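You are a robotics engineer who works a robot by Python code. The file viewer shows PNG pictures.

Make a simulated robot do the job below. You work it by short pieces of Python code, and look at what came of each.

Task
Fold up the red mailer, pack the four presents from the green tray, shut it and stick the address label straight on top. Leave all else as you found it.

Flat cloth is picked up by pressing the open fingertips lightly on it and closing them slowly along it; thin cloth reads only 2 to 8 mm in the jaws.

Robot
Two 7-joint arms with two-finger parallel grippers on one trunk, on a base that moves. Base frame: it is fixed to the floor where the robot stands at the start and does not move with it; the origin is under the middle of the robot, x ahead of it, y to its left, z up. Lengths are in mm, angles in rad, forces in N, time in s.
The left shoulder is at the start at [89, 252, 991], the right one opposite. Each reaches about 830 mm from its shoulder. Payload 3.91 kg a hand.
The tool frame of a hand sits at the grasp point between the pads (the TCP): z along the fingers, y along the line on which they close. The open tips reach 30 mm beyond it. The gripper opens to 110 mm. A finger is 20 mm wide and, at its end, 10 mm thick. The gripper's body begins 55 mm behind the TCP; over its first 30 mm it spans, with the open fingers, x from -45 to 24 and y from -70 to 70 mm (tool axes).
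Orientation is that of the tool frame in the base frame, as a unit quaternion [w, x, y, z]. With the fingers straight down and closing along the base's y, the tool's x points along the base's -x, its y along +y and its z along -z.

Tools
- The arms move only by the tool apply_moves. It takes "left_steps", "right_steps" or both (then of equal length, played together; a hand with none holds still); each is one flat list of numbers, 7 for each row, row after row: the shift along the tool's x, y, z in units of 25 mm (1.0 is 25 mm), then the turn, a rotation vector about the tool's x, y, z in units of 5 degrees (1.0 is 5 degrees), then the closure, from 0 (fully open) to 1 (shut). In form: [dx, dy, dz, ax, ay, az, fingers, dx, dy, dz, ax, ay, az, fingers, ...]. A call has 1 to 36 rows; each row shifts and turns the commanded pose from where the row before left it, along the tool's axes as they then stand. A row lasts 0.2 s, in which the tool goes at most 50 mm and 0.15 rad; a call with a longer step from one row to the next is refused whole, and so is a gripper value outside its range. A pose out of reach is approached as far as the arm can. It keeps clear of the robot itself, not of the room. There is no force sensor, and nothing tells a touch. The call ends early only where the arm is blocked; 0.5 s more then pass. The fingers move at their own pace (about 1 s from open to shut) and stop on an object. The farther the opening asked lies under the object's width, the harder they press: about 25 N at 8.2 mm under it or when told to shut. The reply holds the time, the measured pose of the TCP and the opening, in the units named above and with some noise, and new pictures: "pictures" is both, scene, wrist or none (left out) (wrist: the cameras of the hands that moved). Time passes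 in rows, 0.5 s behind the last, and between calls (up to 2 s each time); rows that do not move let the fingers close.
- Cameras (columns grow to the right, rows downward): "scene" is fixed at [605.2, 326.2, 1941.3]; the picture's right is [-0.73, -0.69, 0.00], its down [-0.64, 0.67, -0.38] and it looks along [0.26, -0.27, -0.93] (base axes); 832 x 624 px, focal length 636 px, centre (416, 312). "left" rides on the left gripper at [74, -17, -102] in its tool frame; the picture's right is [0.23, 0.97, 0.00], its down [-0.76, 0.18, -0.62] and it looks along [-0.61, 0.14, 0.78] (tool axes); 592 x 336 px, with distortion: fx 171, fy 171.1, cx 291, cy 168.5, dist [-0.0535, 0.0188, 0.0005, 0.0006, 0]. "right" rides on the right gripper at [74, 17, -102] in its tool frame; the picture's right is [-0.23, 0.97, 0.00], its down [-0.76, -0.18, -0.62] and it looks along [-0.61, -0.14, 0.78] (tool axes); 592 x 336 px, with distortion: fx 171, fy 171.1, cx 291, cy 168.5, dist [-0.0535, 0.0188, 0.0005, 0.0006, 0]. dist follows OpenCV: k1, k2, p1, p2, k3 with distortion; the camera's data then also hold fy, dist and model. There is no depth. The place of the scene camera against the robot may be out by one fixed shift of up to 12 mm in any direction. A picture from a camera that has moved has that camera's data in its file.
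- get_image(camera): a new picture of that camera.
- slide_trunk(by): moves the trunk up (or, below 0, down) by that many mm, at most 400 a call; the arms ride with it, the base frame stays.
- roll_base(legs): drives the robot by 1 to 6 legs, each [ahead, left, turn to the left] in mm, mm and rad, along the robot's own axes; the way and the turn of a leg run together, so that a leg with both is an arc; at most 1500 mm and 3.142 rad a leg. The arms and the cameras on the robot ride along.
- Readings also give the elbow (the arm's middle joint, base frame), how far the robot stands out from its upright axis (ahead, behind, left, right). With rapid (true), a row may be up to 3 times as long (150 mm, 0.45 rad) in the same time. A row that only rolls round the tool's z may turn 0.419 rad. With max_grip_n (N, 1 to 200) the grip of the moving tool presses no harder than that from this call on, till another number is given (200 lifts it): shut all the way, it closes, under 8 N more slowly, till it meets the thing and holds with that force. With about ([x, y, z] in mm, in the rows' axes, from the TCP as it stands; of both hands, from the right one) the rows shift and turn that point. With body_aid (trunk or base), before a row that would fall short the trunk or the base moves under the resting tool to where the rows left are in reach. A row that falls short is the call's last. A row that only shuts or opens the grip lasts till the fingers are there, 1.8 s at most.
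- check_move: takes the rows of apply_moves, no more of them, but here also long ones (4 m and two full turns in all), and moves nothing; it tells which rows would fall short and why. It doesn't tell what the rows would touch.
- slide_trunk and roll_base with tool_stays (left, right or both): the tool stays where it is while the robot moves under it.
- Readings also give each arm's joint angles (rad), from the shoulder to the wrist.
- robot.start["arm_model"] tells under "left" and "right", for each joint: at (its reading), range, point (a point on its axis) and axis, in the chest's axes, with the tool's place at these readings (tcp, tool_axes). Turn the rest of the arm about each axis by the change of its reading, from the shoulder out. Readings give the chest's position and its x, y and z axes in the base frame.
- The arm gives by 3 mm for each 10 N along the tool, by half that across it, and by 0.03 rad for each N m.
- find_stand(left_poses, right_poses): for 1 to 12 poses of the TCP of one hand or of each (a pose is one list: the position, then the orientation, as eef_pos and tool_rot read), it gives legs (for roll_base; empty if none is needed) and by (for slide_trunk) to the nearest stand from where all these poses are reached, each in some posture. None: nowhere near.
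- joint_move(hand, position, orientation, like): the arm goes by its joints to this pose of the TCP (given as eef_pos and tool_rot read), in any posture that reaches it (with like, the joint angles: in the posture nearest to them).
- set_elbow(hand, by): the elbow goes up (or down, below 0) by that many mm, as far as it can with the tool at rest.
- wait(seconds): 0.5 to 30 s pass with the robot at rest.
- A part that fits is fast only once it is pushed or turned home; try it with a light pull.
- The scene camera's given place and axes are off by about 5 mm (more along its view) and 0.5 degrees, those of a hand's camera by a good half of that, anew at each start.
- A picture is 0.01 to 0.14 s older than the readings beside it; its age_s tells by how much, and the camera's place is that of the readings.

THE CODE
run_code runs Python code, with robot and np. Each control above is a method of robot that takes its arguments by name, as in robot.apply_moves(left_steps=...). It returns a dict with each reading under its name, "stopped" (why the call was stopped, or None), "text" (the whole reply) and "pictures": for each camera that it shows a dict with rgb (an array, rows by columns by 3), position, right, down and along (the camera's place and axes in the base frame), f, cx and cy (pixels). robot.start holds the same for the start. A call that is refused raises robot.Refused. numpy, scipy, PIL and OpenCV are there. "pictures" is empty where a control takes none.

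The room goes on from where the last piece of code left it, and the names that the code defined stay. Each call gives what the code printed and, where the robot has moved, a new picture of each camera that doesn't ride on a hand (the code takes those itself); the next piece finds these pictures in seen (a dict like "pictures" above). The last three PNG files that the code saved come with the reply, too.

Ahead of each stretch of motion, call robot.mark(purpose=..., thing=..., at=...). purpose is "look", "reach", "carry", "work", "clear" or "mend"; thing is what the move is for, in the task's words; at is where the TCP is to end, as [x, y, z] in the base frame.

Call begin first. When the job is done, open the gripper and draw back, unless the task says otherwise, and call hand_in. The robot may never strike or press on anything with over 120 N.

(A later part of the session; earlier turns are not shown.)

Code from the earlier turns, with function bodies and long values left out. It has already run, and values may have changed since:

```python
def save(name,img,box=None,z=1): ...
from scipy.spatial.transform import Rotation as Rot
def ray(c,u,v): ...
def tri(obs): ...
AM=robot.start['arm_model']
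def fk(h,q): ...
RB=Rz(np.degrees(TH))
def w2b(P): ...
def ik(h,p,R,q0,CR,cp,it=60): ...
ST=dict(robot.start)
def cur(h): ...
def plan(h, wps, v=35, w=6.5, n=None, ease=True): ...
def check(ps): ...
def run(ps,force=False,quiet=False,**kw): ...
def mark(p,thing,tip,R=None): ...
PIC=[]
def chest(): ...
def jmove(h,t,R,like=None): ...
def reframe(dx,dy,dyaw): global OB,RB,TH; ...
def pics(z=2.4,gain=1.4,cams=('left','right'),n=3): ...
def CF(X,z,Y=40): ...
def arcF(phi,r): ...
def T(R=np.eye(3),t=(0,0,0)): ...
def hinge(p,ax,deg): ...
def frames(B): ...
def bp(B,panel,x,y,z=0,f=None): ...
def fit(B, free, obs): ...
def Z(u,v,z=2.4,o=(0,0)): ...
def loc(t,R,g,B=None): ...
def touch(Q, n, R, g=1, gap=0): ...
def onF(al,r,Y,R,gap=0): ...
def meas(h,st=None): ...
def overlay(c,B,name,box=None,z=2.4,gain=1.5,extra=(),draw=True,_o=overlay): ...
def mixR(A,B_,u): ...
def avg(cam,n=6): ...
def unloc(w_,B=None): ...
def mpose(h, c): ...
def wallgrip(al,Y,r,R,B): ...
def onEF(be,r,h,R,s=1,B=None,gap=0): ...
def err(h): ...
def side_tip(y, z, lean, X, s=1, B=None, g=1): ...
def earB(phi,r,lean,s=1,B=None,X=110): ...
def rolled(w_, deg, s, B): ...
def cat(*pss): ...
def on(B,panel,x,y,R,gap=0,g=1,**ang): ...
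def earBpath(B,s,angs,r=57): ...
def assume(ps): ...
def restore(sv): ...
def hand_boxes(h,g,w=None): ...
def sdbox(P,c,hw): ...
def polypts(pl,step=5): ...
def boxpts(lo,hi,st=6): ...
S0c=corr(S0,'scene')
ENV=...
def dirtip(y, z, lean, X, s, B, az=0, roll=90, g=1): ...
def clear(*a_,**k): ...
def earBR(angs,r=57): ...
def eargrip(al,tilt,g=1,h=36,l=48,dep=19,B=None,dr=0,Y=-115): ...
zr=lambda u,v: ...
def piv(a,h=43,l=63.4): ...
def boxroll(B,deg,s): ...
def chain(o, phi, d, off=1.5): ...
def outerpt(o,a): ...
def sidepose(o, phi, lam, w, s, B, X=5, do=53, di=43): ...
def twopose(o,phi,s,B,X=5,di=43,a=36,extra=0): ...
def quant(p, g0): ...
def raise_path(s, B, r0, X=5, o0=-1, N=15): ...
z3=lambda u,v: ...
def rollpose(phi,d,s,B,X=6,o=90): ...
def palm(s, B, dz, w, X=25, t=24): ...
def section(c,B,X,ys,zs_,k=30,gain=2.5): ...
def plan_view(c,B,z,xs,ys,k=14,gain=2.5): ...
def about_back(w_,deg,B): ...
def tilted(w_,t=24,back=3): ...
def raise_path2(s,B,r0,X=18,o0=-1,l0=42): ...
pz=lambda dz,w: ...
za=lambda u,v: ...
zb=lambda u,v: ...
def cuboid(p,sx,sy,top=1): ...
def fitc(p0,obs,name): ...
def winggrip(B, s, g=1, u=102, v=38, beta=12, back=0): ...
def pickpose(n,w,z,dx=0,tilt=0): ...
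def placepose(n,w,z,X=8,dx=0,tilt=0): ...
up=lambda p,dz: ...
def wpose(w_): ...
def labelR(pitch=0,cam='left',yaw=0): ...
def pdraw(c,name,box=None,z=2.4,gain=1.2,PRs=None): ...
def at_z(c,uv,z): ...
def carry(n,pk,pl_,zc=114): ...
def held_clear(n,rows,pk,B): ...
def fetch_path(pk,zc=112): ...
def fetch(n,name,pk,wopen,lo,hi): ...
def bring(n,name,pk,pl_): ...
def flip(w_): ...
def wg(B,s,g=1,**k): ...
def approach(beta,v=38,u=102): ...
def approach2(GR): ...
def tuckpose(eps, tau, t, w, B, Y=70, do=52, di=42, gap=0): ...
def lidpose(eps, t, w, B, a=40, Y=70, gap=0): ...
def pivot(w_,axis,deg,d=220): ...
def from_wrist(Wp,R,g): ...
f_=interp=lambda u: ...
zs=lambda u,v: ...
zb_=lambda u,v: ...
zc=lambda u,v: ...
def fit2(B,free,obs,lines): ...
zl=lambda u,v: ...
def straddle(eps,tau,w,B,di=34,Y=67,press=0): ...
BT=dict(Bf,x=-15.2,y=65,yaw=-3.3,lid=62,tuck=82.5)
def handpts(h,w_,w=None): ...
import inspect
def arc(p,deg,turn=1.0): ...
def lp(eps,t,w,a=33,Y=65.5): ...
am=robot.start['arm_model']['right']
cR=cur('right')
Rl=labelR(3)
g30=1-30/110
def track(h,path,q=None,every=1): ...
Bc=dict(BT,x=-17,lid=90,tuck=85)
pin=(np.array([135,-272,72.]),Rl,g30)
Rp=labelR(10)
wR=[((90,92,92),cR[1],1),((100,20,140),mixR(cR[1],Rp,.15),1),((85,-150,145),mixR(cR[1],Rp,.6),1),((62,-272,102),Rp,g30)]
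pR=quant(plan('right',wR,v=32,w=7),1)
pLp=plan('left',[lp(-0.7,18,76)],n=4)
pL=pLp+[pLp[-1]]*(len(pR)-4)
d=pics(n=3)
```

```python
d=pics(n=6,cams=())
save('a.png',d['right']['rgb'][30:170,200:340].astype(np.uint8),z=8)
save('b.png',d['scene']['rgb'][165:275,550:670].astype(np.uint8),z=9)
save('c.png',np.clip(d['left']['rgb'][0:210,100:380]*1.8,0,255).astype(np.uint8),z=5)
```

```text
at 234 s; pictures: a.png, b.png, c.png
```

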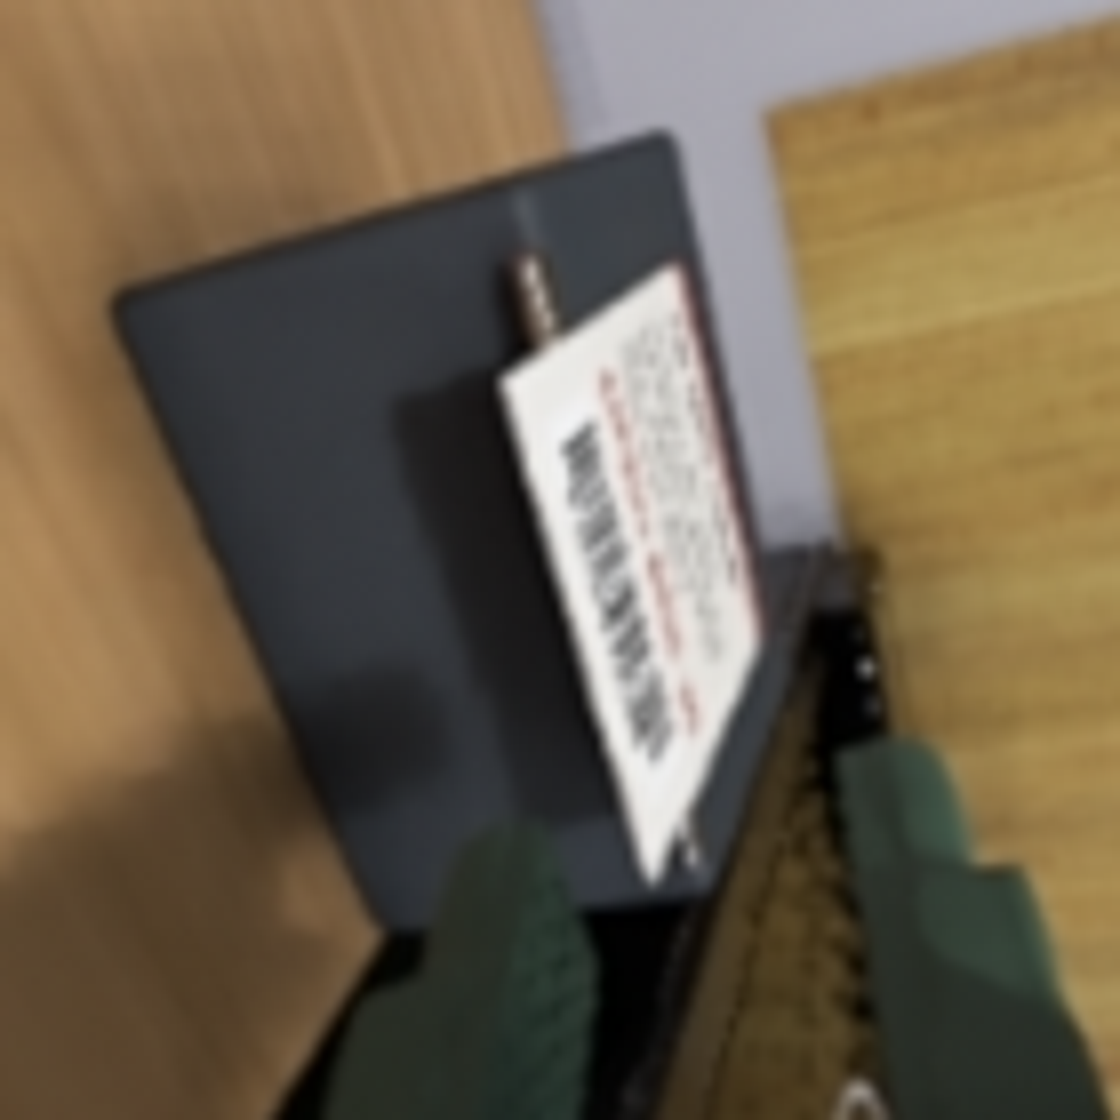

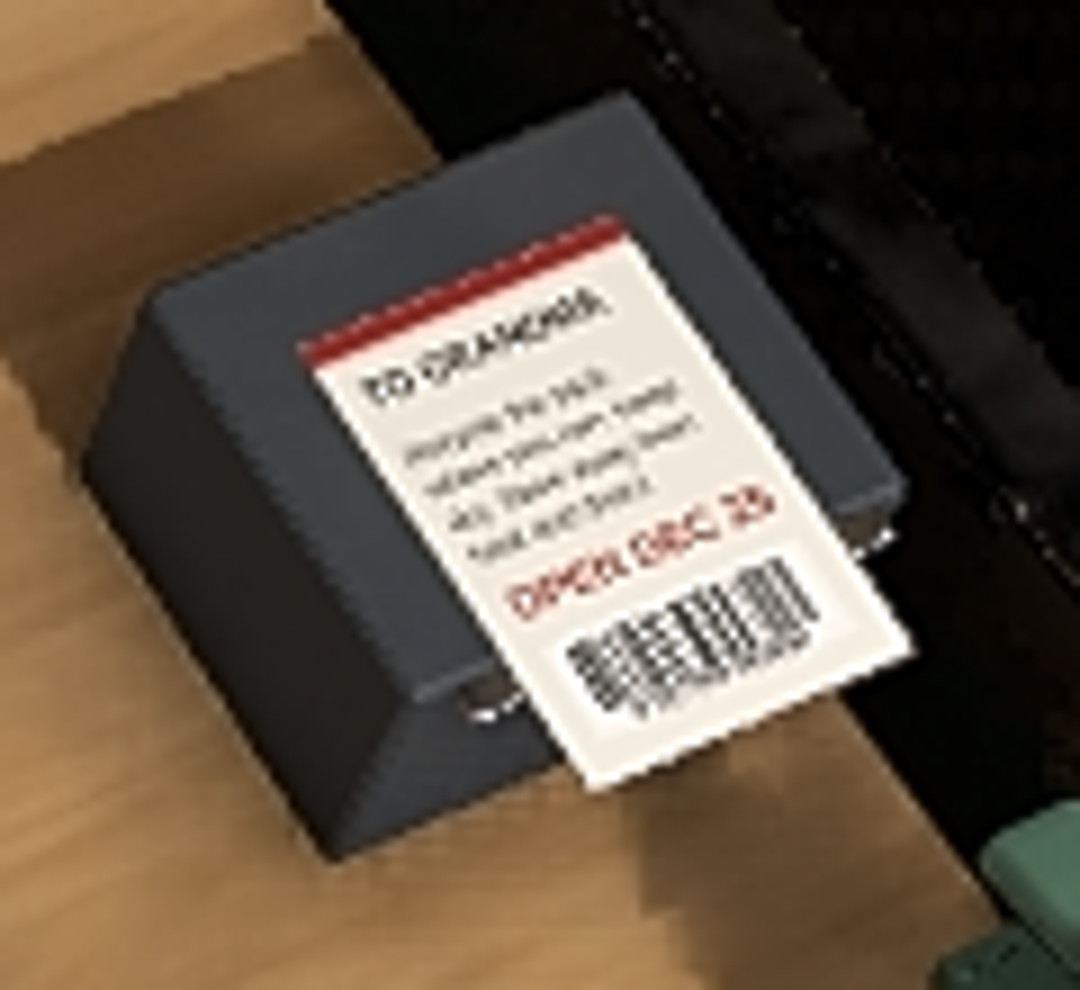

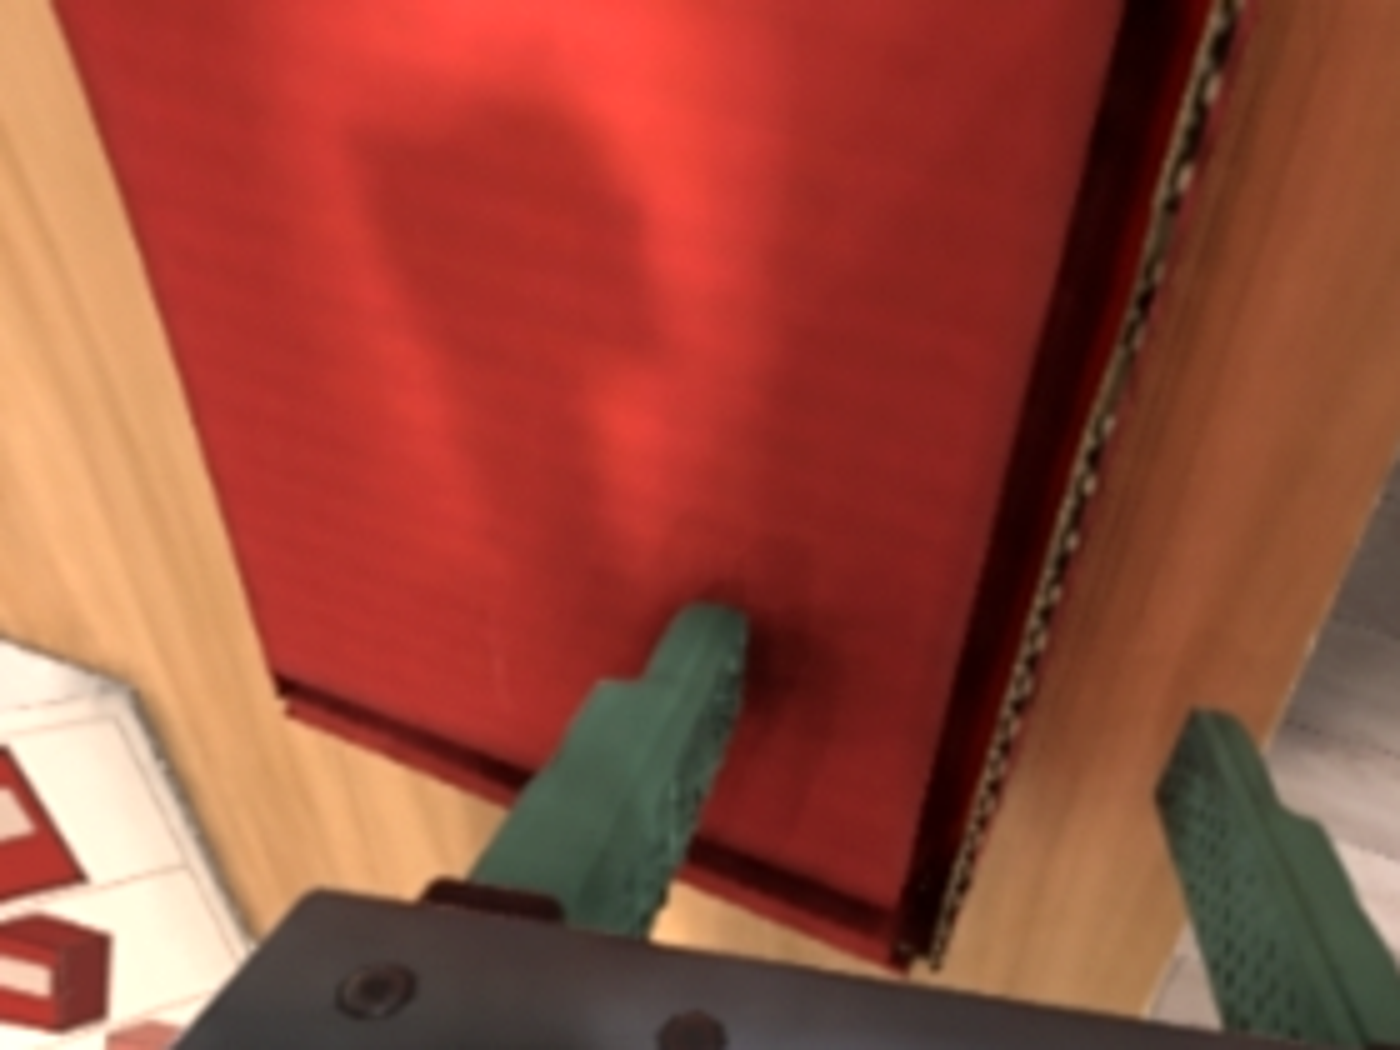

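```python
S=d['scene'];Rc=d['right'];Lc=d['left']
zR=lambda u,v:Z(u,v,8,(200,30));zS=lambda u,v:Z(u,v,9,(550,165))
pts={'nl':((497,379),(592,793)),'nr':((651,889),(918,650)),'fl':((680,258),(297,347)),'fr':((767,632),(612,211)),'d_nl_bot':((111,305),(335,865)),'d_fl_top':((672,127),(155,292)),'d_nr_top':((708,897),(908,487))}
LP={}
for k,(a,b_) in pts.items():
    P,e=tri([(Rc,*zR(*a)),(S,*zS(*b_))]);LP[k]=w2b(P);print(k,LP[k].round(1),e.round(1))
print('width',np.linalg.norm(LP['nl']-LP['nr']),np.linalg.norm(LP['fl']-LP['fr']),'len',np.linalg.norm(LP['nl']-LP['fl']),np.linalg.norm(LP['nr']-LP['fr']))
for k in ('nl','nr','fl','fr'): print(k,at_z(S,zS(*pts[k][1]),75).round(1),at_z(Rc,zR(*pts[k][0]),75).round(1))
Bn=dict(BT,x=-17.5,lid=91.5,tuck=88)
overlay(S,Bn,'a.png',(410,310,620,460),6,1.5)
overlay(Lc,Bn,'b.png',(100,0,380,210),5,1.8)
save('c.png',plan_view(Lc,Bn,80,(-100,90),(130,-60),k=6))
```

```text
nl [ 124.1 -231.6   72.7] [2. 2.]
nr [ 121.8 -309.6   72.4] [1.4 1.4]
fl [ 238.6 -235.5   74.2] [1.6 1.6]
fr [ 236.4 -312.    75. ] [1.3 1.3]
d_nl_bot [ 156.1 -212.5    2.4] [1.5 1.5]
d_fl_top [ 263.3 -215.8   73.4] [2.6 2.6]
d_nr_top [ 154.7 -331.4   70.7] [1.1 1.1]
width 77.98762626873851 76.56775188979837 len 114.54434650545971 114.57407447814117
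nl [ 123.8 -232.6   75. ] [ 115.3 -228.6   75. ]
nr [ 120.8 -309.5   75. ] [ 113.9 -303.6   75. ]
fl [ 238.6 -236.8   75. ] [ 231.4 -233.3   75. ]
fr [ 236.3 -313.4   75. ] [ 234.1 -310.    75. ]
at 234 s; pictures: a.png, b.png, c.png
```

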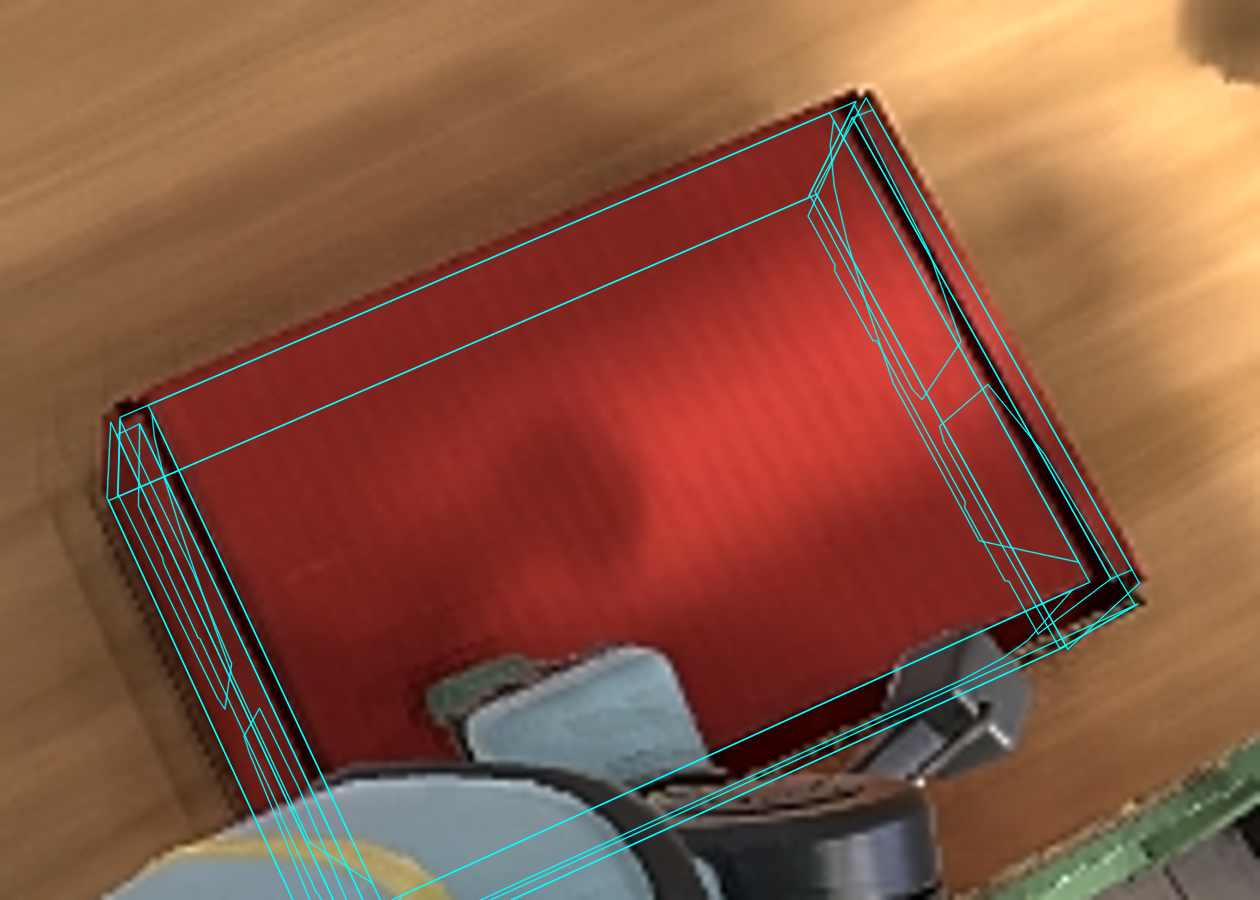

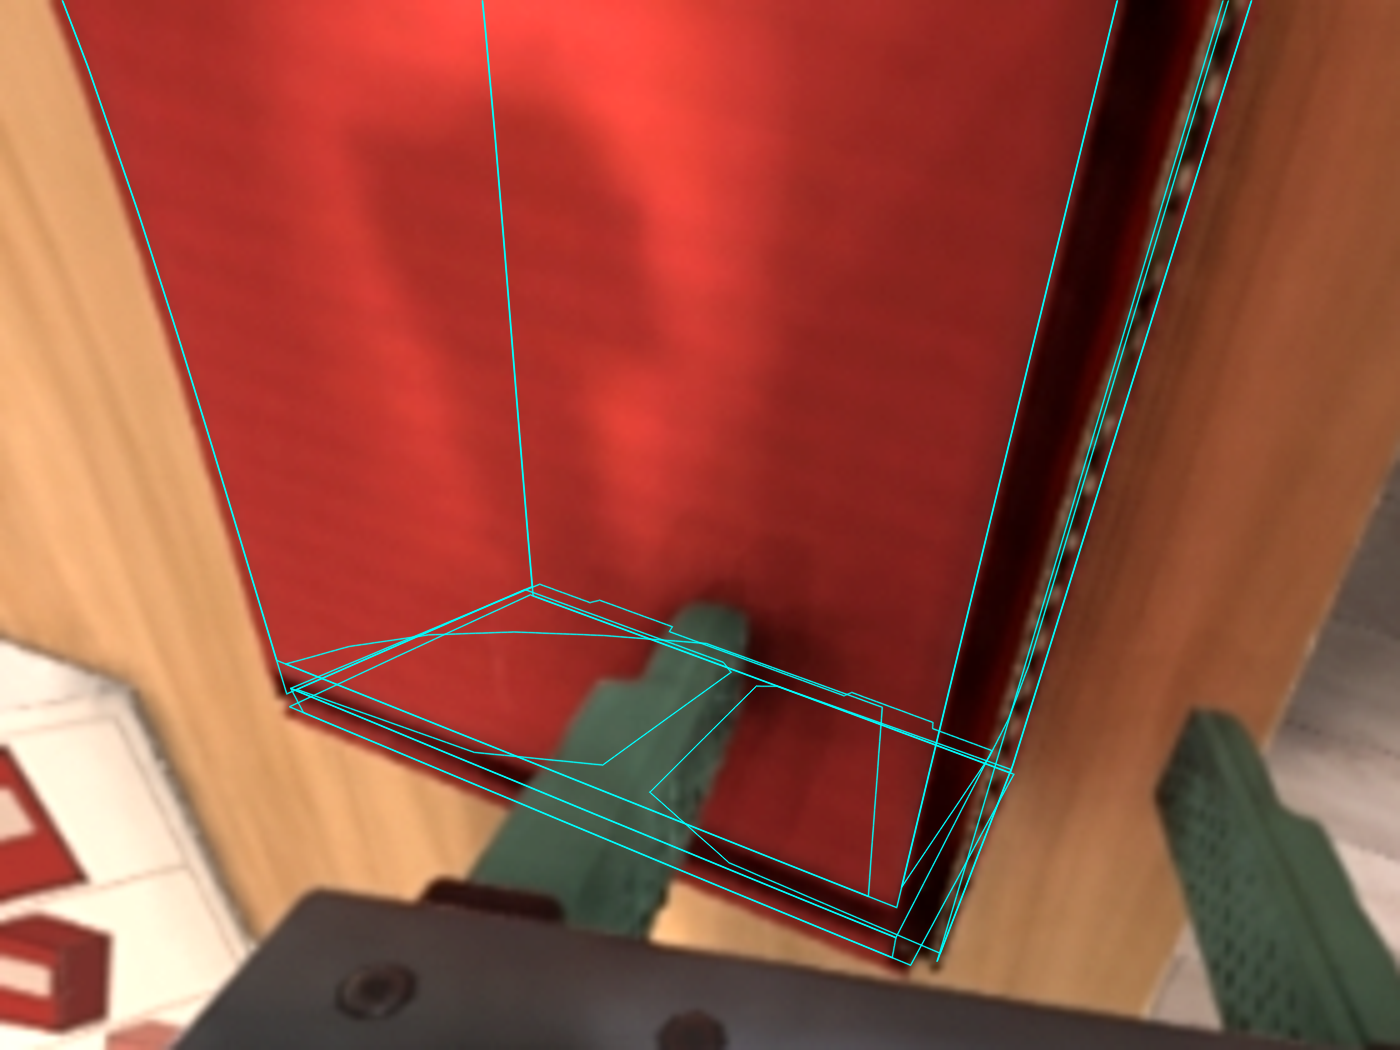

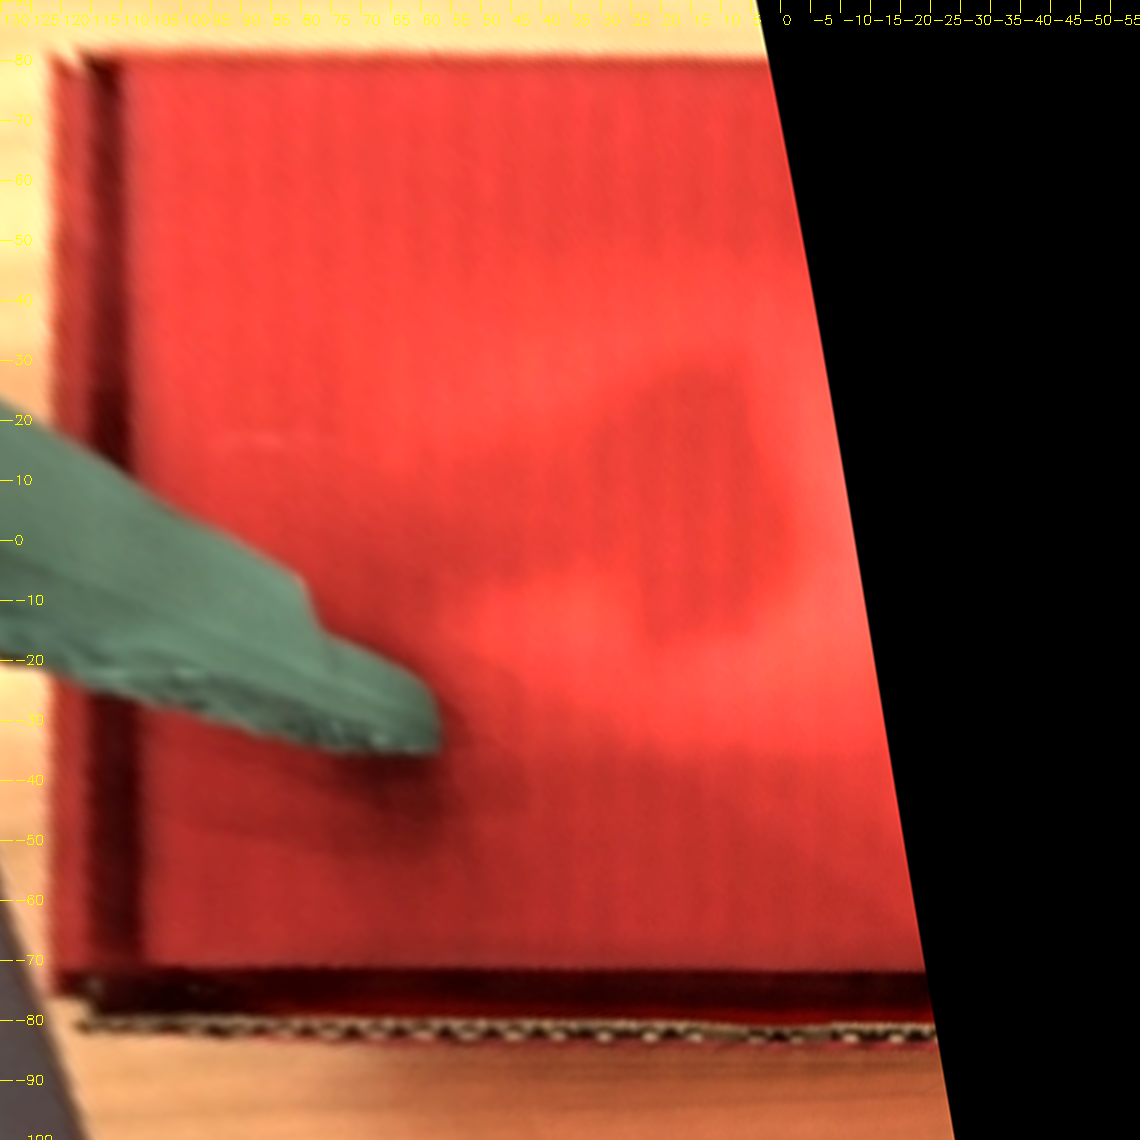

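```python
tR,RR=meas('right');pT=tR-30*RR[:,2]
for uv in [(306,613),(1110,518),(382,512),(1012,408),(1105,528),(150,806),(1418,806)]:
    o,dv=ray(Rc,*Z(*uv));o=RR.T@(w2b(o)-pT);dv=RR.T@(RB.T@dv)
    print(uv,[(o+dv*(x-o[0])/dv[0]).round(1) for x in (20,24)])
for p in (2,3,4):
    Rk=labelR(p,yaw=-1.6)
    path=plan('right',[((95,-270,78),mixR(cur('right')[1],Rk,.8),g30),((141,-271,71.5),Rk,g30)],v=16,w=3)
    print(p,check({'right':path}))
q=track('right',path)
```

```text
(306, 613) [array([ 20. , -63.3, -73.9]), array([ 24. , -57.2, -76.2])]
(1110, 518) [array([ 20. ,  56.7, -74.9]), array([ 24. ,  53.7, -77.2])]
(382, 512) [array([ 20. , -62.3, -53.7]), array([ 24. , -56.2, -57.5])]
(1012, 408) [array([ 20. ,  57.2, -53.7]), array([ 24. ,  54.1, -57.5])]
(1105, 528) [array([ 20. ,  55.3, -76.1]), array([ 24. ,  52.3, -78.3])]
(150, 806) [array([ 20. , -64.2, -95.5]), array([ 24. , -58. , -96.2])]
(1418, 806) [array([ 20. ,  57. , -98.2]), array([ 24. ,  53.9, -98.6])]
2 every row is in reach
3 every row is in reach
4 every row is in reach
0 [  68. -271.   95.] e 0.0 q [ 0.37  0.79 -0.47  1.99 -0.49 -0.67  2.83] elb [-409. -436.  132.] wr [-149. -270.  130.]
1 [  80. -270.   85.] e 0.0 q [ 0.32  0.62 -0.34  1.92 -0.5  -0.56  2.67] elb [-419. -395.   97.] wr [-138. -268.  113.]
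2 [  93. -270.   79.] e 0.0 q [ 0.31  0.48 -0.24  1.85 -0.48 -0.45  2.53] elb [-420. -358.   75.] wr [-126. -265.  100.]
3 [ 106. -270.   75.] e 0.0 q [ 0.33  0.4  -0.19  1.79 -0.43 -0.39  2.4 ] elb [-412. -335.   66.] wr [-113. -265.   94.]
4 [ 121. -270.   73.] e 0.0 q [ 0.37  0.35 -0.15  1.73 -0.38 -0.35  2.3 ] elb [-401. -318.   62.] wr [ -98. -265.   90.]
5 [ 134. -271.   72.] e 0.0 q [ 0.4   0.31 -0.13  1.67 -0.33 -0.32  2.21] elb [-390. -306.   60.] wr [ -86. -265.   88.]
6 [ 141. -271.   72.] e 0.0 q [ 0.42  0.28 -0.11  1.65 -0.28 -0.3   2.14] elb [-384. -298.   59.] wr [ -78. -265.   87.]
at 234 s; pictures: scene
```

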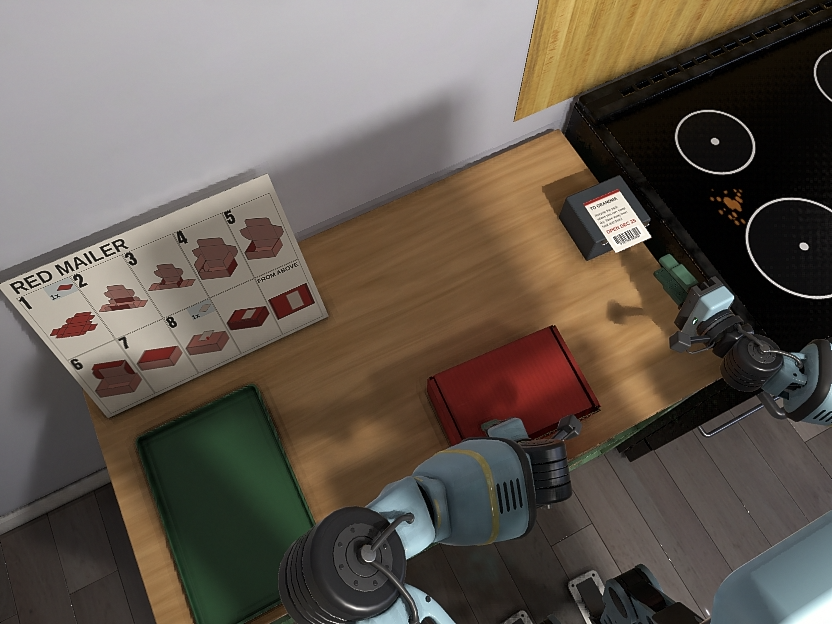

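```python
def ikmin(h,p,R,q0,CR,cp,it=15):
    pc=CR.T@(p-cp);Rc_=CR.T@R;q=np.array(q0,float);rg=np.array(AM[h]['range'])
    for i in range(it):
        pp,RR_,pts_,axs=fk(h,q)
        e=np.r_[(pc-pp)/300,Rot.from_matrix(Rc_@RR_.T).as_rotvec()]
        J=np.r_[np.cross(axs,pp-pts_).T/300,axs.T]
        q=np.clip(q+J.T@np.linalg.solve(J@J.T+1e-4*np.eye(6),e),rg[:,0],rg[:,1])
    pp,RR_,pts_,axs=fk(h,q)
    return q,np.linalg.norm(pc-pp),pts_@CR.T+cp
def swivel(h,q,z):
    CRb,cpb=chest();q=np.array(q,float);p0_,R0_,_,_=fk(h,q)
    for i in range(400):
        pp,RR_,pts_,axs=fk(h,q);ez=(CRb@pts_[3]+cpb)[2]
        if abs(ez-z)<1.5: break
        J=np.r_[np.cross(axs,pp-pts_).T/300,axs.T];nv=np.linalg.svd(J)[2][-1]
        e2=(CRb@fk(h,q+.01*nv)[2][3]+cpb)[2]
        q=q+.01*nv*np.sign((e2-ez)*(z-ez))
        q,_,_=ikmin(h,CRb@p0_+cpb,CRb@R0_,q,CRb,cpb,2)
    return q
def armclear(pts_):
    Wp,E=pts_[5],pts_[3];u=(E-Wp)/np.linalg.norm(E-Wp);out={}
    for n,(lo,hi) in {'stove':((-200,-900,-800),(400,-345,64)),'table':((-147,-336,-40),(440,700,0))}.items():
        m=1e9
        for s_ in np.arange(0,np.linalg.norm(E-Wp),10):
            r=52 if s_<60 else 60 if s_<160 else 48
            P=Wp+s_*u;m=min(m,np.linalg.norm(P-np.clip(P,lo,hi))-r)
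        out[n]=round(m)
    return out
def track2(h,path,q,pr=(-1,)):
    CRb,cpb=chest();res_=[]
    for t,R,g in path:
        q,e,pts_=ikmin(h,t-30*R[:,2],R,q,CRb,cpb);res_.append((q,e,pts_))
    for i in pr: q_,e,pts_=res_[i];print('  q',q_.round(2),'e',round(e,1),'elb',pts_[3].round(),'wr',pts_[5].round(),armclear(pts_))
    return q
Rk=labelR(2,yaw=-1.6)
path=plan('right',[((95,-270,78),mixR(cur('right')[1],Rk,.8),g30),((141,-271,71.5),Rk,g30)],v=16,w=3)
for z in (170,140,110,95,85,75):
    q=swivel('right',ST['right_joint angles'],z);print(z,q.round(2),(chest()[0]@fk('right',q)[2][3]+chest()[1]).round());track2('right',path,q)
save('a.png',np.clip(S['rgb'][230:480,600:832]*2.2,0,255).astype(np.uint8),z=4)
save('b.png',np.clip(S0c['rgb'][230:480,600:832]*2.2,0,255).astype(np.uint8),z=4)
```

```text
170 [ 0.48  0.94 -0.65  2.03 -0.51 -0.77  3.01] [-392. -466.  169.]
  q [ 0.5   0.55 -0.44  1.63 -0.84 -0.44  3.  ] e 0.0 elb [-368. -373.   96.] wr [ -79. -265.   79.] {'stove': -20, 'table': 22}
140 [ 0.37  0.83 -0.48  2.03 -0.45 -0.71  2.83] [-410. -445.  141.]
  q [ 0.49  0.54 -0.42  1.63 -0.83 -0.43  2.98] e 0.0 elb [-369. -369.   93.] wr [ -79. -265.   79.] {'stove': -19, 'table': 22}
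110 [ 0.29  0.7  -0.33  2.03 -0.36 -0.65  2.6 ] [-426. -415.  111.]
  q [ 0.44  0.41 -0.26  1.63 -0.68 -0.33  2.68] e 0.0 elb [-380. -334.   73.] wr [ -79. -265.   79.] {'stove': -7, 'table': 18}
95 [ 0.26  0.62 -0.25  2.03 -0.29 -0.62  2.46] [-433. -396.   96.]
  q [ 0.43  0.35 -0.19  1.63 -0.58 -0.29  2.51] e 0.0 elb [-383. -317.   65.] wr [ -79. -265.   79.] {'stove': -1, 'table': 16}
85 [ 0.24  0.56 -0.2   2.03 -0.24 -0.6   2.35] [-438. -381.   86.]
  q [ 0.42  0.31 -0.15  1.63 -0.49 -0.27  2.37] e 0.0 elb [-384. -306.   61.] wr [ -79. -265.   79.] {'stove': 4, 'table': 15}
75 [ 0.23  0.49 -0.15  2.03 -0.17 -0.59  2.23] [-442. -364.   76.]
  q [ 0.42  0.27 -0.11  1.63 -0.39 -0.25  2.24] e 0.0 elb [-385. -296.   58.] wr [ -79. -265.   79.] {'stove': 8, 'table': 14}
at 234 s; pictures: a.png, b.png
```

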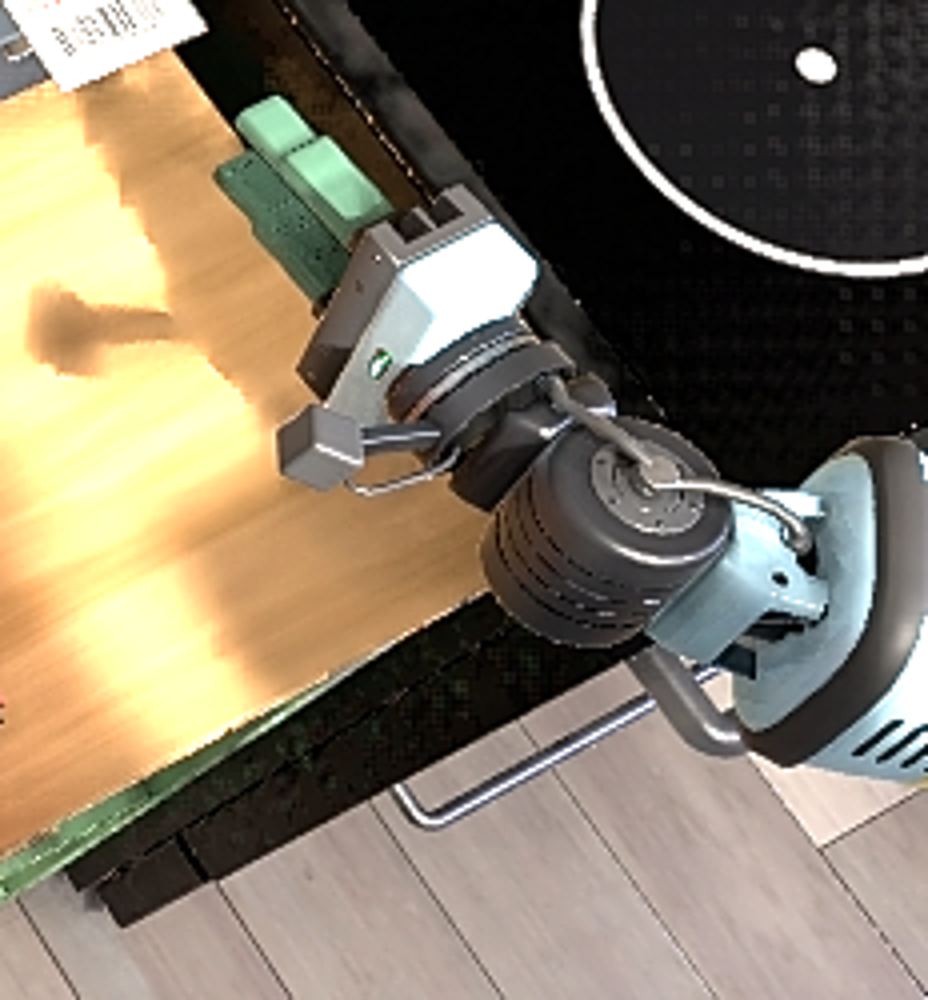

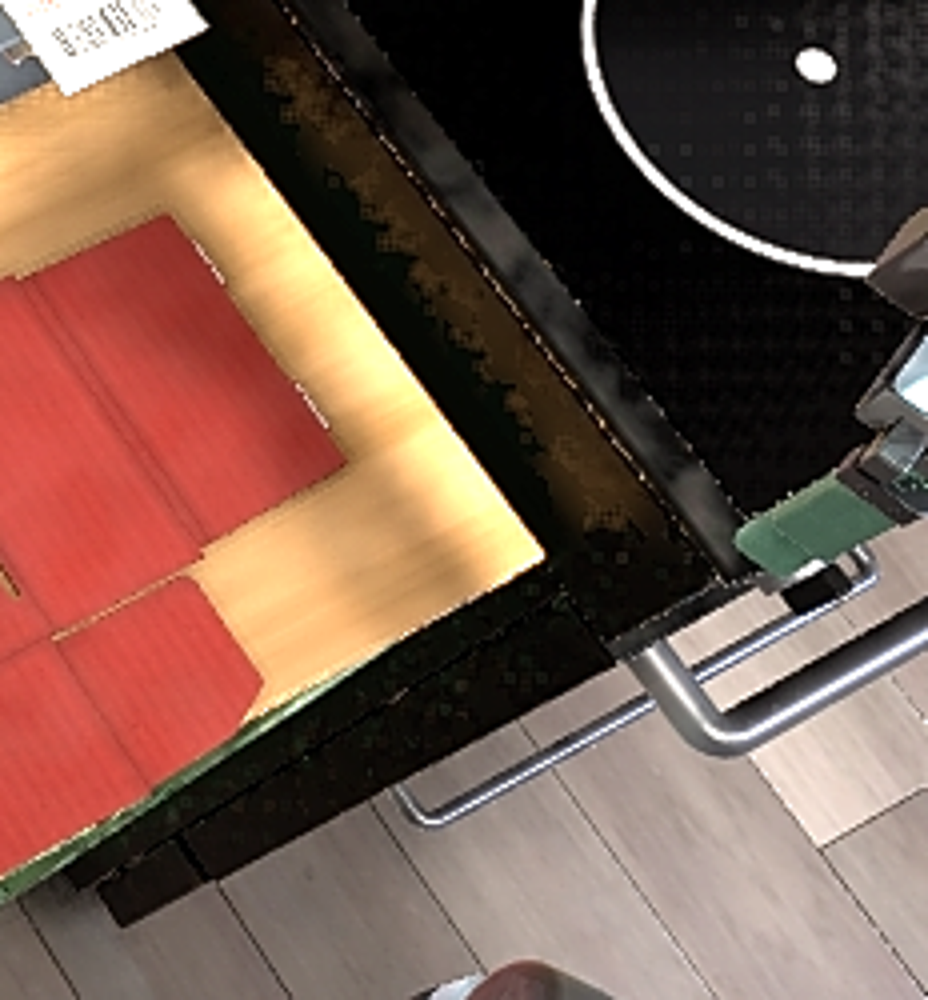

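```python
def axis5(h,st):
    CRb=RB.T@np.array(st['chest axes']).T;cpb=w2b(st['chest position'])
    pp,RR_,pts_,axs=fk(h,st[h+'_joint angles']);return pts_@CRb.T+cpb,axs@CRb.T
def girth(c,h,st,uvs):
    pts_,axs=axis5(h,st);Wp=pts_[5];u=-axs[4]
    for uv in uvs:
        o,dv=ray(c,*uv);o=w2b(o);dv=RB.T@dv
        n=np.cross(u,dv);n/=np.linalg.norm(n);s_=np.linalg.solve(np.stack([u,-dv,n],1),o-Wp)
        print(h,np.round(uv),'along',round(s_[0]),'radius',round(s_[2]))
    print(' axis',u.round(2),'to elbow',((pts_[3]-Wp)/np.linalg.norm(pts_[3]-Wp)).round(2),np.linalg.norm(pts_[3]-Wp).round(),'ax6',axs[5].round(2))
girth(S,'right',ST,[Z(u,v,4,(600,230)) for u,v in[(875,437),(775,767),(920,432),(880,785),(800,492),(655,640),(620,418),(540,625),(483,560)]])
P_=PIC[-3];girth(P_['scene'],'right',P_['st'],[(600,245),(595,337),(630,248),(630,333),(675,265),(672,325),(700,268),(700,330),(535,254),(535,320)])
girth(S,'left',ST,[(480,437),(500,542),(440,450),(450,545)])
# the stove's edge
for uv in [(285,5),(500,290),(715,575)]: print([at_z(S0c,Z(*uv,4,(600,230)),z).round() for z in (50,62,70)])
print([at_z(S0c,Z(545,555,4,(600,230)),0).round()],[at_z(S0c,Z(725,745,4,(600,230)),z).round() for z in (-60,-30,0,30)])
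save('a.png',np.clip(P_['scene']['rgb'][220:420,440:832]*1.3,0,255).astype(np.uint8),z=3.5)
save('b.png',np.clip(Rc['rgb'][100:220,190:340]*3,0,255).astype(np.uint8),z=8)
```

```text
right [819. 339.] along 83 radius 67
right [794. 422.] along 88 radius -65
right [830. 338.] along 97 radius 74
right [820. 426.] along 126 radius -60
right [800. 353.] along 65 radius 39
right [764. 390.] along 33 radius -32
right [755. 334.] along -5 radius 47
right [735. 386.] along -8 radius -39
right [721. 370.] along -36 radius -22
 axis [-0.72 -0.69  0.03] to elbow [-0.77 -0.63  0.09] 309.0 ax6 [ 0.17 -0.14  0.98]
right [600 245] along 85 radius 68
right [595 337] along 88 radius -62
right [630 248] along 125 radius 66
right [630 333] along 135 radius -52
right [675 265] along 186 radius 46
right [672 325] along 189 radius -36
right [700 268] along 218 radius 44
right [700 330] along 225 radius -40
right [535 254] along -4 radius 50
right [535 320] along 4 radius -44
 axis [-0.58 -0.8   0.17] to elbow [-0.66 -0.73  0.17] 309.0 ax6 [ 0.74 -0.6  -0.29]
left [480 437] along -83 radius 60
left [500 542] along -105 radius -58
left [440 450] along -148 radius 57
left [450 545] along -172 radius -42
 axis [-0.1  -0.82 -0.56] to elbow [-0.    0.83  0.56] 309.0 ax6 [ 0.9  -0.31  0.3 ]
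[array([ 122., -365.,   50.]), array([ 119., -357.,   62.]), array([ 116., -351.,   70.])]
[array([ -41., -364.,   50.]), array([ -42., -356.,   62.]), array([ -43., -350.,   70.])]
[array([-189., -363.,   50.]), array([-189., -355.,   62.]), array([-189., -350.,   70.])]
[array([-147., -334.,    0.])] [array([-255., -387.,  -60.]), array([-253., -368.,  -30.]), array([-252., -350.,    0.]), array([-250., -331.,   30.])]
at 234 s; pictures: a.png, b.png
```

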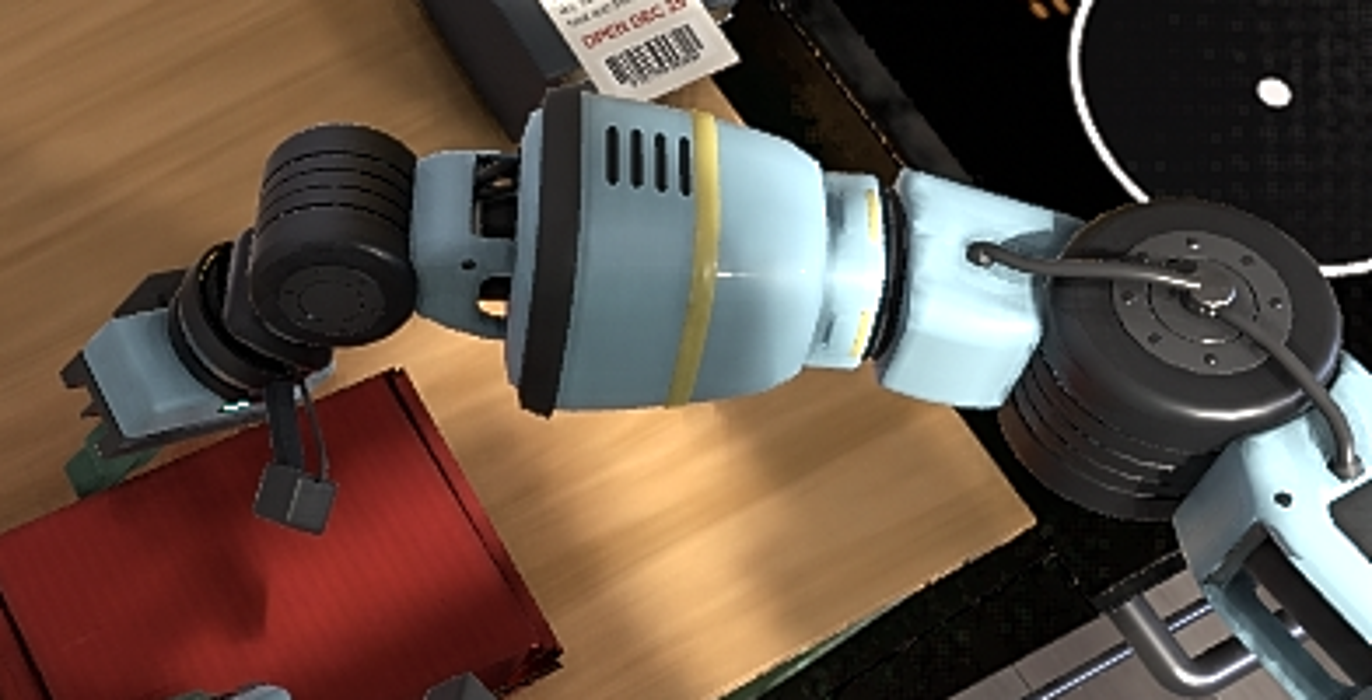

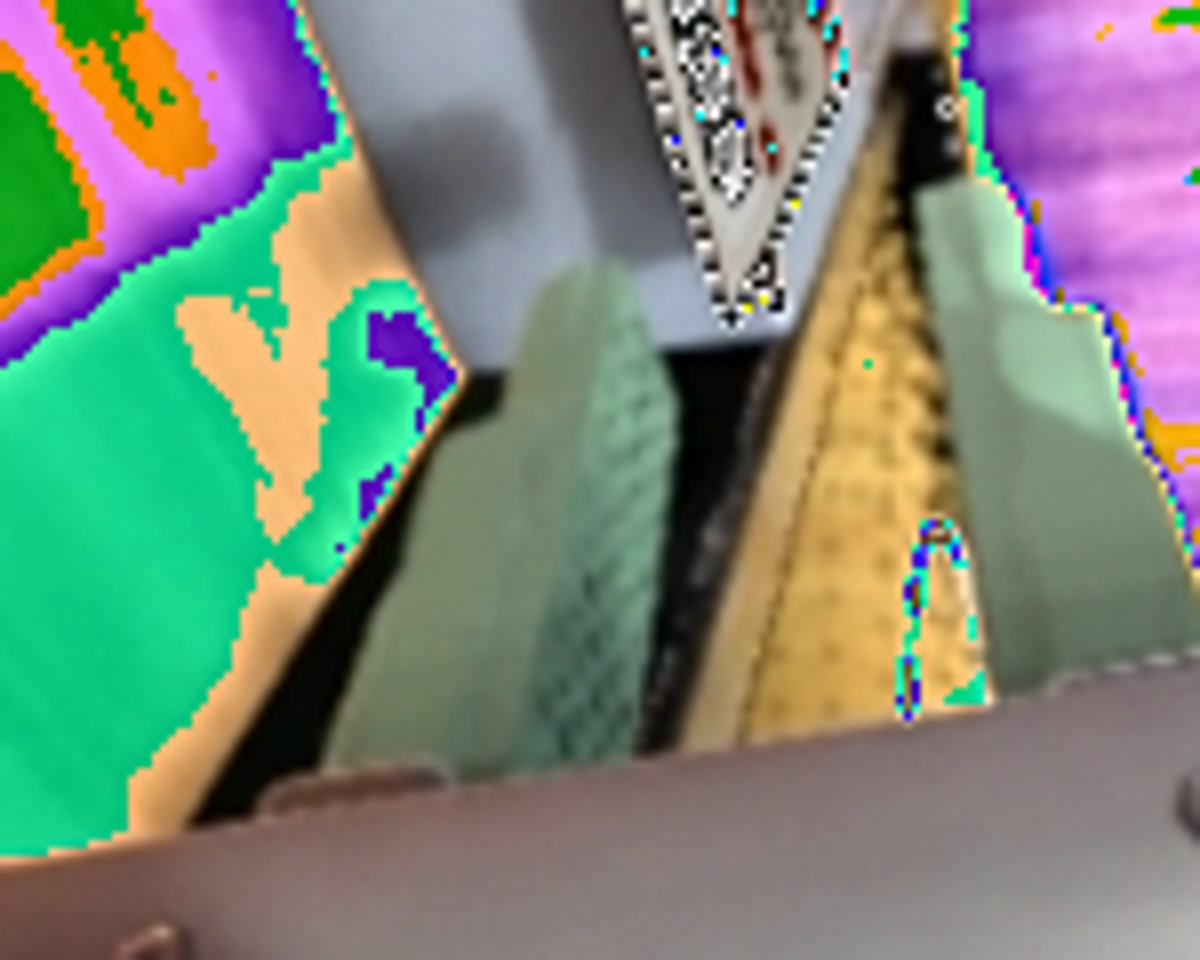

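```python
def armclear2(h,q):
    CRb,cpb=chest();pp,RR_,pts_,axs=fk(h,q);pts_=pts_@CRb.T+cpb;axs=axs@CRb.T
    Wp,E=pts_[5],pts_[3];u=axs[4]*np.sign(axs[4]@(E-Wp))
    sp=[(Wp+s_*u,np.interp(s_,[0,60,75,100,130,190,260],[52,45,68,70,61,44,45])) for s_ in np.arange(0,260,5)]+[(E,68)]
    out={}
    for n,(lo,hi) in {'stove':((-200,-900,-800),(400,-350,64)),'handle':((-265,-900,-80),(-190,-340,20)),'table':((-147,-336,-40),(440,700,0))}.items():
        out[n]=round(min(np.linalg.norm(P-np.clip(P,lo,hi))-r for P,r in sp))
    return out,pts_[3].round(),Wp.round()
CRb,cpb=chest()
for ez in (170,120,90):
  q0=swivel('right',ST['right_joint angles'],ez)
  for p in (3,6,9):
    for yw in (-1.6,-10,-18,-25):
        Rk=labelR(p,yaw=yw);tp=np.array([141,-271,71.5])
        path=plan('right',[(tp-46*Rk[:,2]*[1,1,0]+[0,0,7],mixR(cur('right')[1],Rk,.8),g30),(tp,Rk,g30)],v=16,w=3)
        q=q0
        for t,R,g in path: q,e,_=ikmin('right',t-30*R[:,2],R,q,CRb,cpb)
        print(ez,p,yw,q.round(2)[4:],round(e,1),*armclear2('right',q))
```

```text
170 3 -1.6 [-0.79 -0.48  3.  ] 0.0 {'stove': -28, 'handle': 1, 'table': 13} [-364. -381.  102.] [ -79. -265.   83.]
170 3 -10 [-0.84 -0.67  3.  ] 0.0 {'stove': -6, 'handle': 9, 'table': 10} [-355. -363.   94.] [ -75. -233.   83.]
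170 3 -18 [-0.9  -0.84  3.  ] 0.0 {'stove': 16, 'handle': 7, 'table': 7} [-344. -342.   88.] [ -68. -203.   83.]
170 3 -25 [-0.95 -0.97  3.  ] 0.0 {'stove': 33, 'handle': 11, 'table': 5} [-332. -320.   84.] [ -58. -178.   83.]
170 6 -1.6 [-0.67 -0.56  3.  ] 0.0 {'stove': -23, 'handle': 14, 'table': 27} [-352. -403.  122.] [ -78. -265.   95.]
170 6 -10 [-0.72 -0.76  3.  ] 0.0 {'stove': -11, 'handle': 20, 'table': 23} [-343. -384.  112.] [ -74. -233.   95.]
170 6 -18 [-0.77 -0.92  3.  ] 0.0 {'stove': 6, 'handle': 18, 'table': 20} [-331. -363.  104.] [ -67. -203.   95.]
170 6 -25 [-0.81 -1.06  3.  ] 0.0 {'stove': 17, 'handle': 15, 'table': 18} [-320. -341.   98.] [ -57. -179.   95.]
170 9 -1.6 [-0.56 -0.63  2.98] 0.0 {'stove': -16, 'handle': 27, 'table': 40} [-343. -418.  138.] [ -76. -265.  106.]
170 9 -10 [-0.6  -0.81  2.97] 0.0 {'stove': -6, 'handle': 30, 'table': 35} [-335. -396.  125.] [ -73. -233.  106.]
170 9 -18 [-0.66 -0.97  2.97] 0.0 {'stove': 5, 'handle': 27, 'table': 31} [-325. -371.  113.] [ -66. -204.  106.]
170 9 -25 [-0.72 -1.09  2.96] 0.0 {'stove': 13, 'handle': 21, 'table': 28} [-315. -348.  105.] [ -56. -179.  106.]
120 3 -1.6 [-0.7  -0.39  2.77] 0.0 {'stove': -18, 'handle': 0, 'table': 8} [-375. -352.   82.] [ -79. -265.   83.]
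120 3 -10 [-0.83 -0.55  2.81] 0.0 {'stove': 13, 'handle': 7, 'table': 4} [-370. -325.   72.] [ -75. -233.   83.]
120 3 -18 [-0.94 -0.7   2.85] 0.0 {'stove': 40, 'handle': 21, 'table': 0} [-360. -301.   66.] [ -68. -203.   83.]
120 3 -25 [-1.03 -0.83  2.89] 0.0 {'stove': 63, 'handle': 36, 'table': -2} [-349. -280.   65.] [ -58. -178.   83.]
120 6 -1.6 [-0.57 -0.46  2.72] 0.0 {'stove': -21, 'handle': 6, 'table': 19} [-368. -369.   93.] [ -78. -265.   95.]
120 6 -10 [-0.7  -0.62  2.75] 0.0 {'stove': 6, 'handle': 7, 'table': 13} [-364. -338.   79.] [ -74. -233.   95.]
120 6 -18 [-0.82 -0.76  2.78] 0.0 {'stove': 35, 'handle': 16, 'table': 9} [-356. -310.   71.] [ -67. -203.   95.]
120 6 -25 [-0.92 -0.87  2.82] 0.0 {'stove': 58, 'handle': 31, 'table': 7} [-345. -287.   68.] [ -57. -179.   95.]
120 9 -1.6 [-0.46 -0.53  2.68] 0.0 {'stove': -19, 'handle': 15, 'table': 29} [-362. -381.  103.] [ -76. -265.  106.]
120 9 -10 [-0.59 -0.68  2.69] 0.0 {'stove': 3, 'handle': 10, 'table': 23} [-358. -350.   86.] [ -73. -233.  106.]
120 9 -18 [-0.71 -0.81  2.72] 0.0 {'stove': 30, 'handle': 13, 'table': 18} [-350. -319.   76.] [ -66. -204.  106.]
120 9 -25 [-0.82 -0.92  2.76] 0.0 {'stove': 53, 'handle': 26, 'table': 16} [-341. -294.   72.] [ -56. -179.  106.]
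90 3 -1.6 [-0.51 -0.31  2.44] 0.0 {'stove': -5, 'handle': 4, 'table': 3} [-382. -318.   66.] [ -79. -265.   83.]
90 3 -10 [-0.72 -0.4   2.49] 0.0 {'stove': 33, 'handle': 34, 'table': -1} [-380. -272.   54.] [ -75. -233.   83.]
90 3 -18 [-0.95 -0.49  2.59] 0.0 {'stove': 66, 'handle': 66, 'table': -5} [-373. -233.   50.] [ -68. -203.   83.]
90 3 -25 [-1.14 -0.6   2.7 ] 0.0 {'stove': 91, 'handle': 91, 'table': -6} [-364. -210.   52.] [ -58. -178.   83.]
90 6 -1.6 [-0.42 -0.4   2.42] 0.0 {'stove': -9, 'handle': 4, 'table': 13} [-378. -335.   74.] [ -78. -265.   95.]
90 6 -10 [-0.62 -0.5   2.46] 0.0 {'stove': 27, 'handle': 26, 'table': 7} [-376. -290.   59.] [ -74. -233.   95.]
90 6 -18 [-0.82 -0.59  2.53] 0.0 {'stove': 60, 'handle': 59, 'table': 3} [-369. -251.   53.] [ -67. -203.   95.]
90 6 -25 [-1.   -0.68  2.62] 0.0 {'stove': 87, 'handle': 84, 'table': 2} [-360. -224.   54.] [ -57. -179.   95.]
90 9 -1.6 [-0.34 -0.48  2.4 ] 0.0 {'stove': -12, 'handle': 8, 'table': 22} [-372. -349.   81.] [ -76. -265.  106.]
90 9 -10 [-0.52 -0.58  2.43] 0.0 {'stove': 23, 'handle': 18, 'table': 16} [-370. -305.   65.] [ -73. -233.  106.]
90 9 -18 [-0.72 -0.67  2.49] 0.0 {'stove': 56, 'handle': 48, 'table': 12} [-364. -265.   57.] [ -66. -204.  106.]
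90 9 -25 [-0.89 -0.75  2.56] 0.0 {'stove': 83, 'handle': 74, 'table': 10} [-355. -235.   56.] [ -56. -179.  106.]
at 234 s; pictures: none, as the robot has not moved
```

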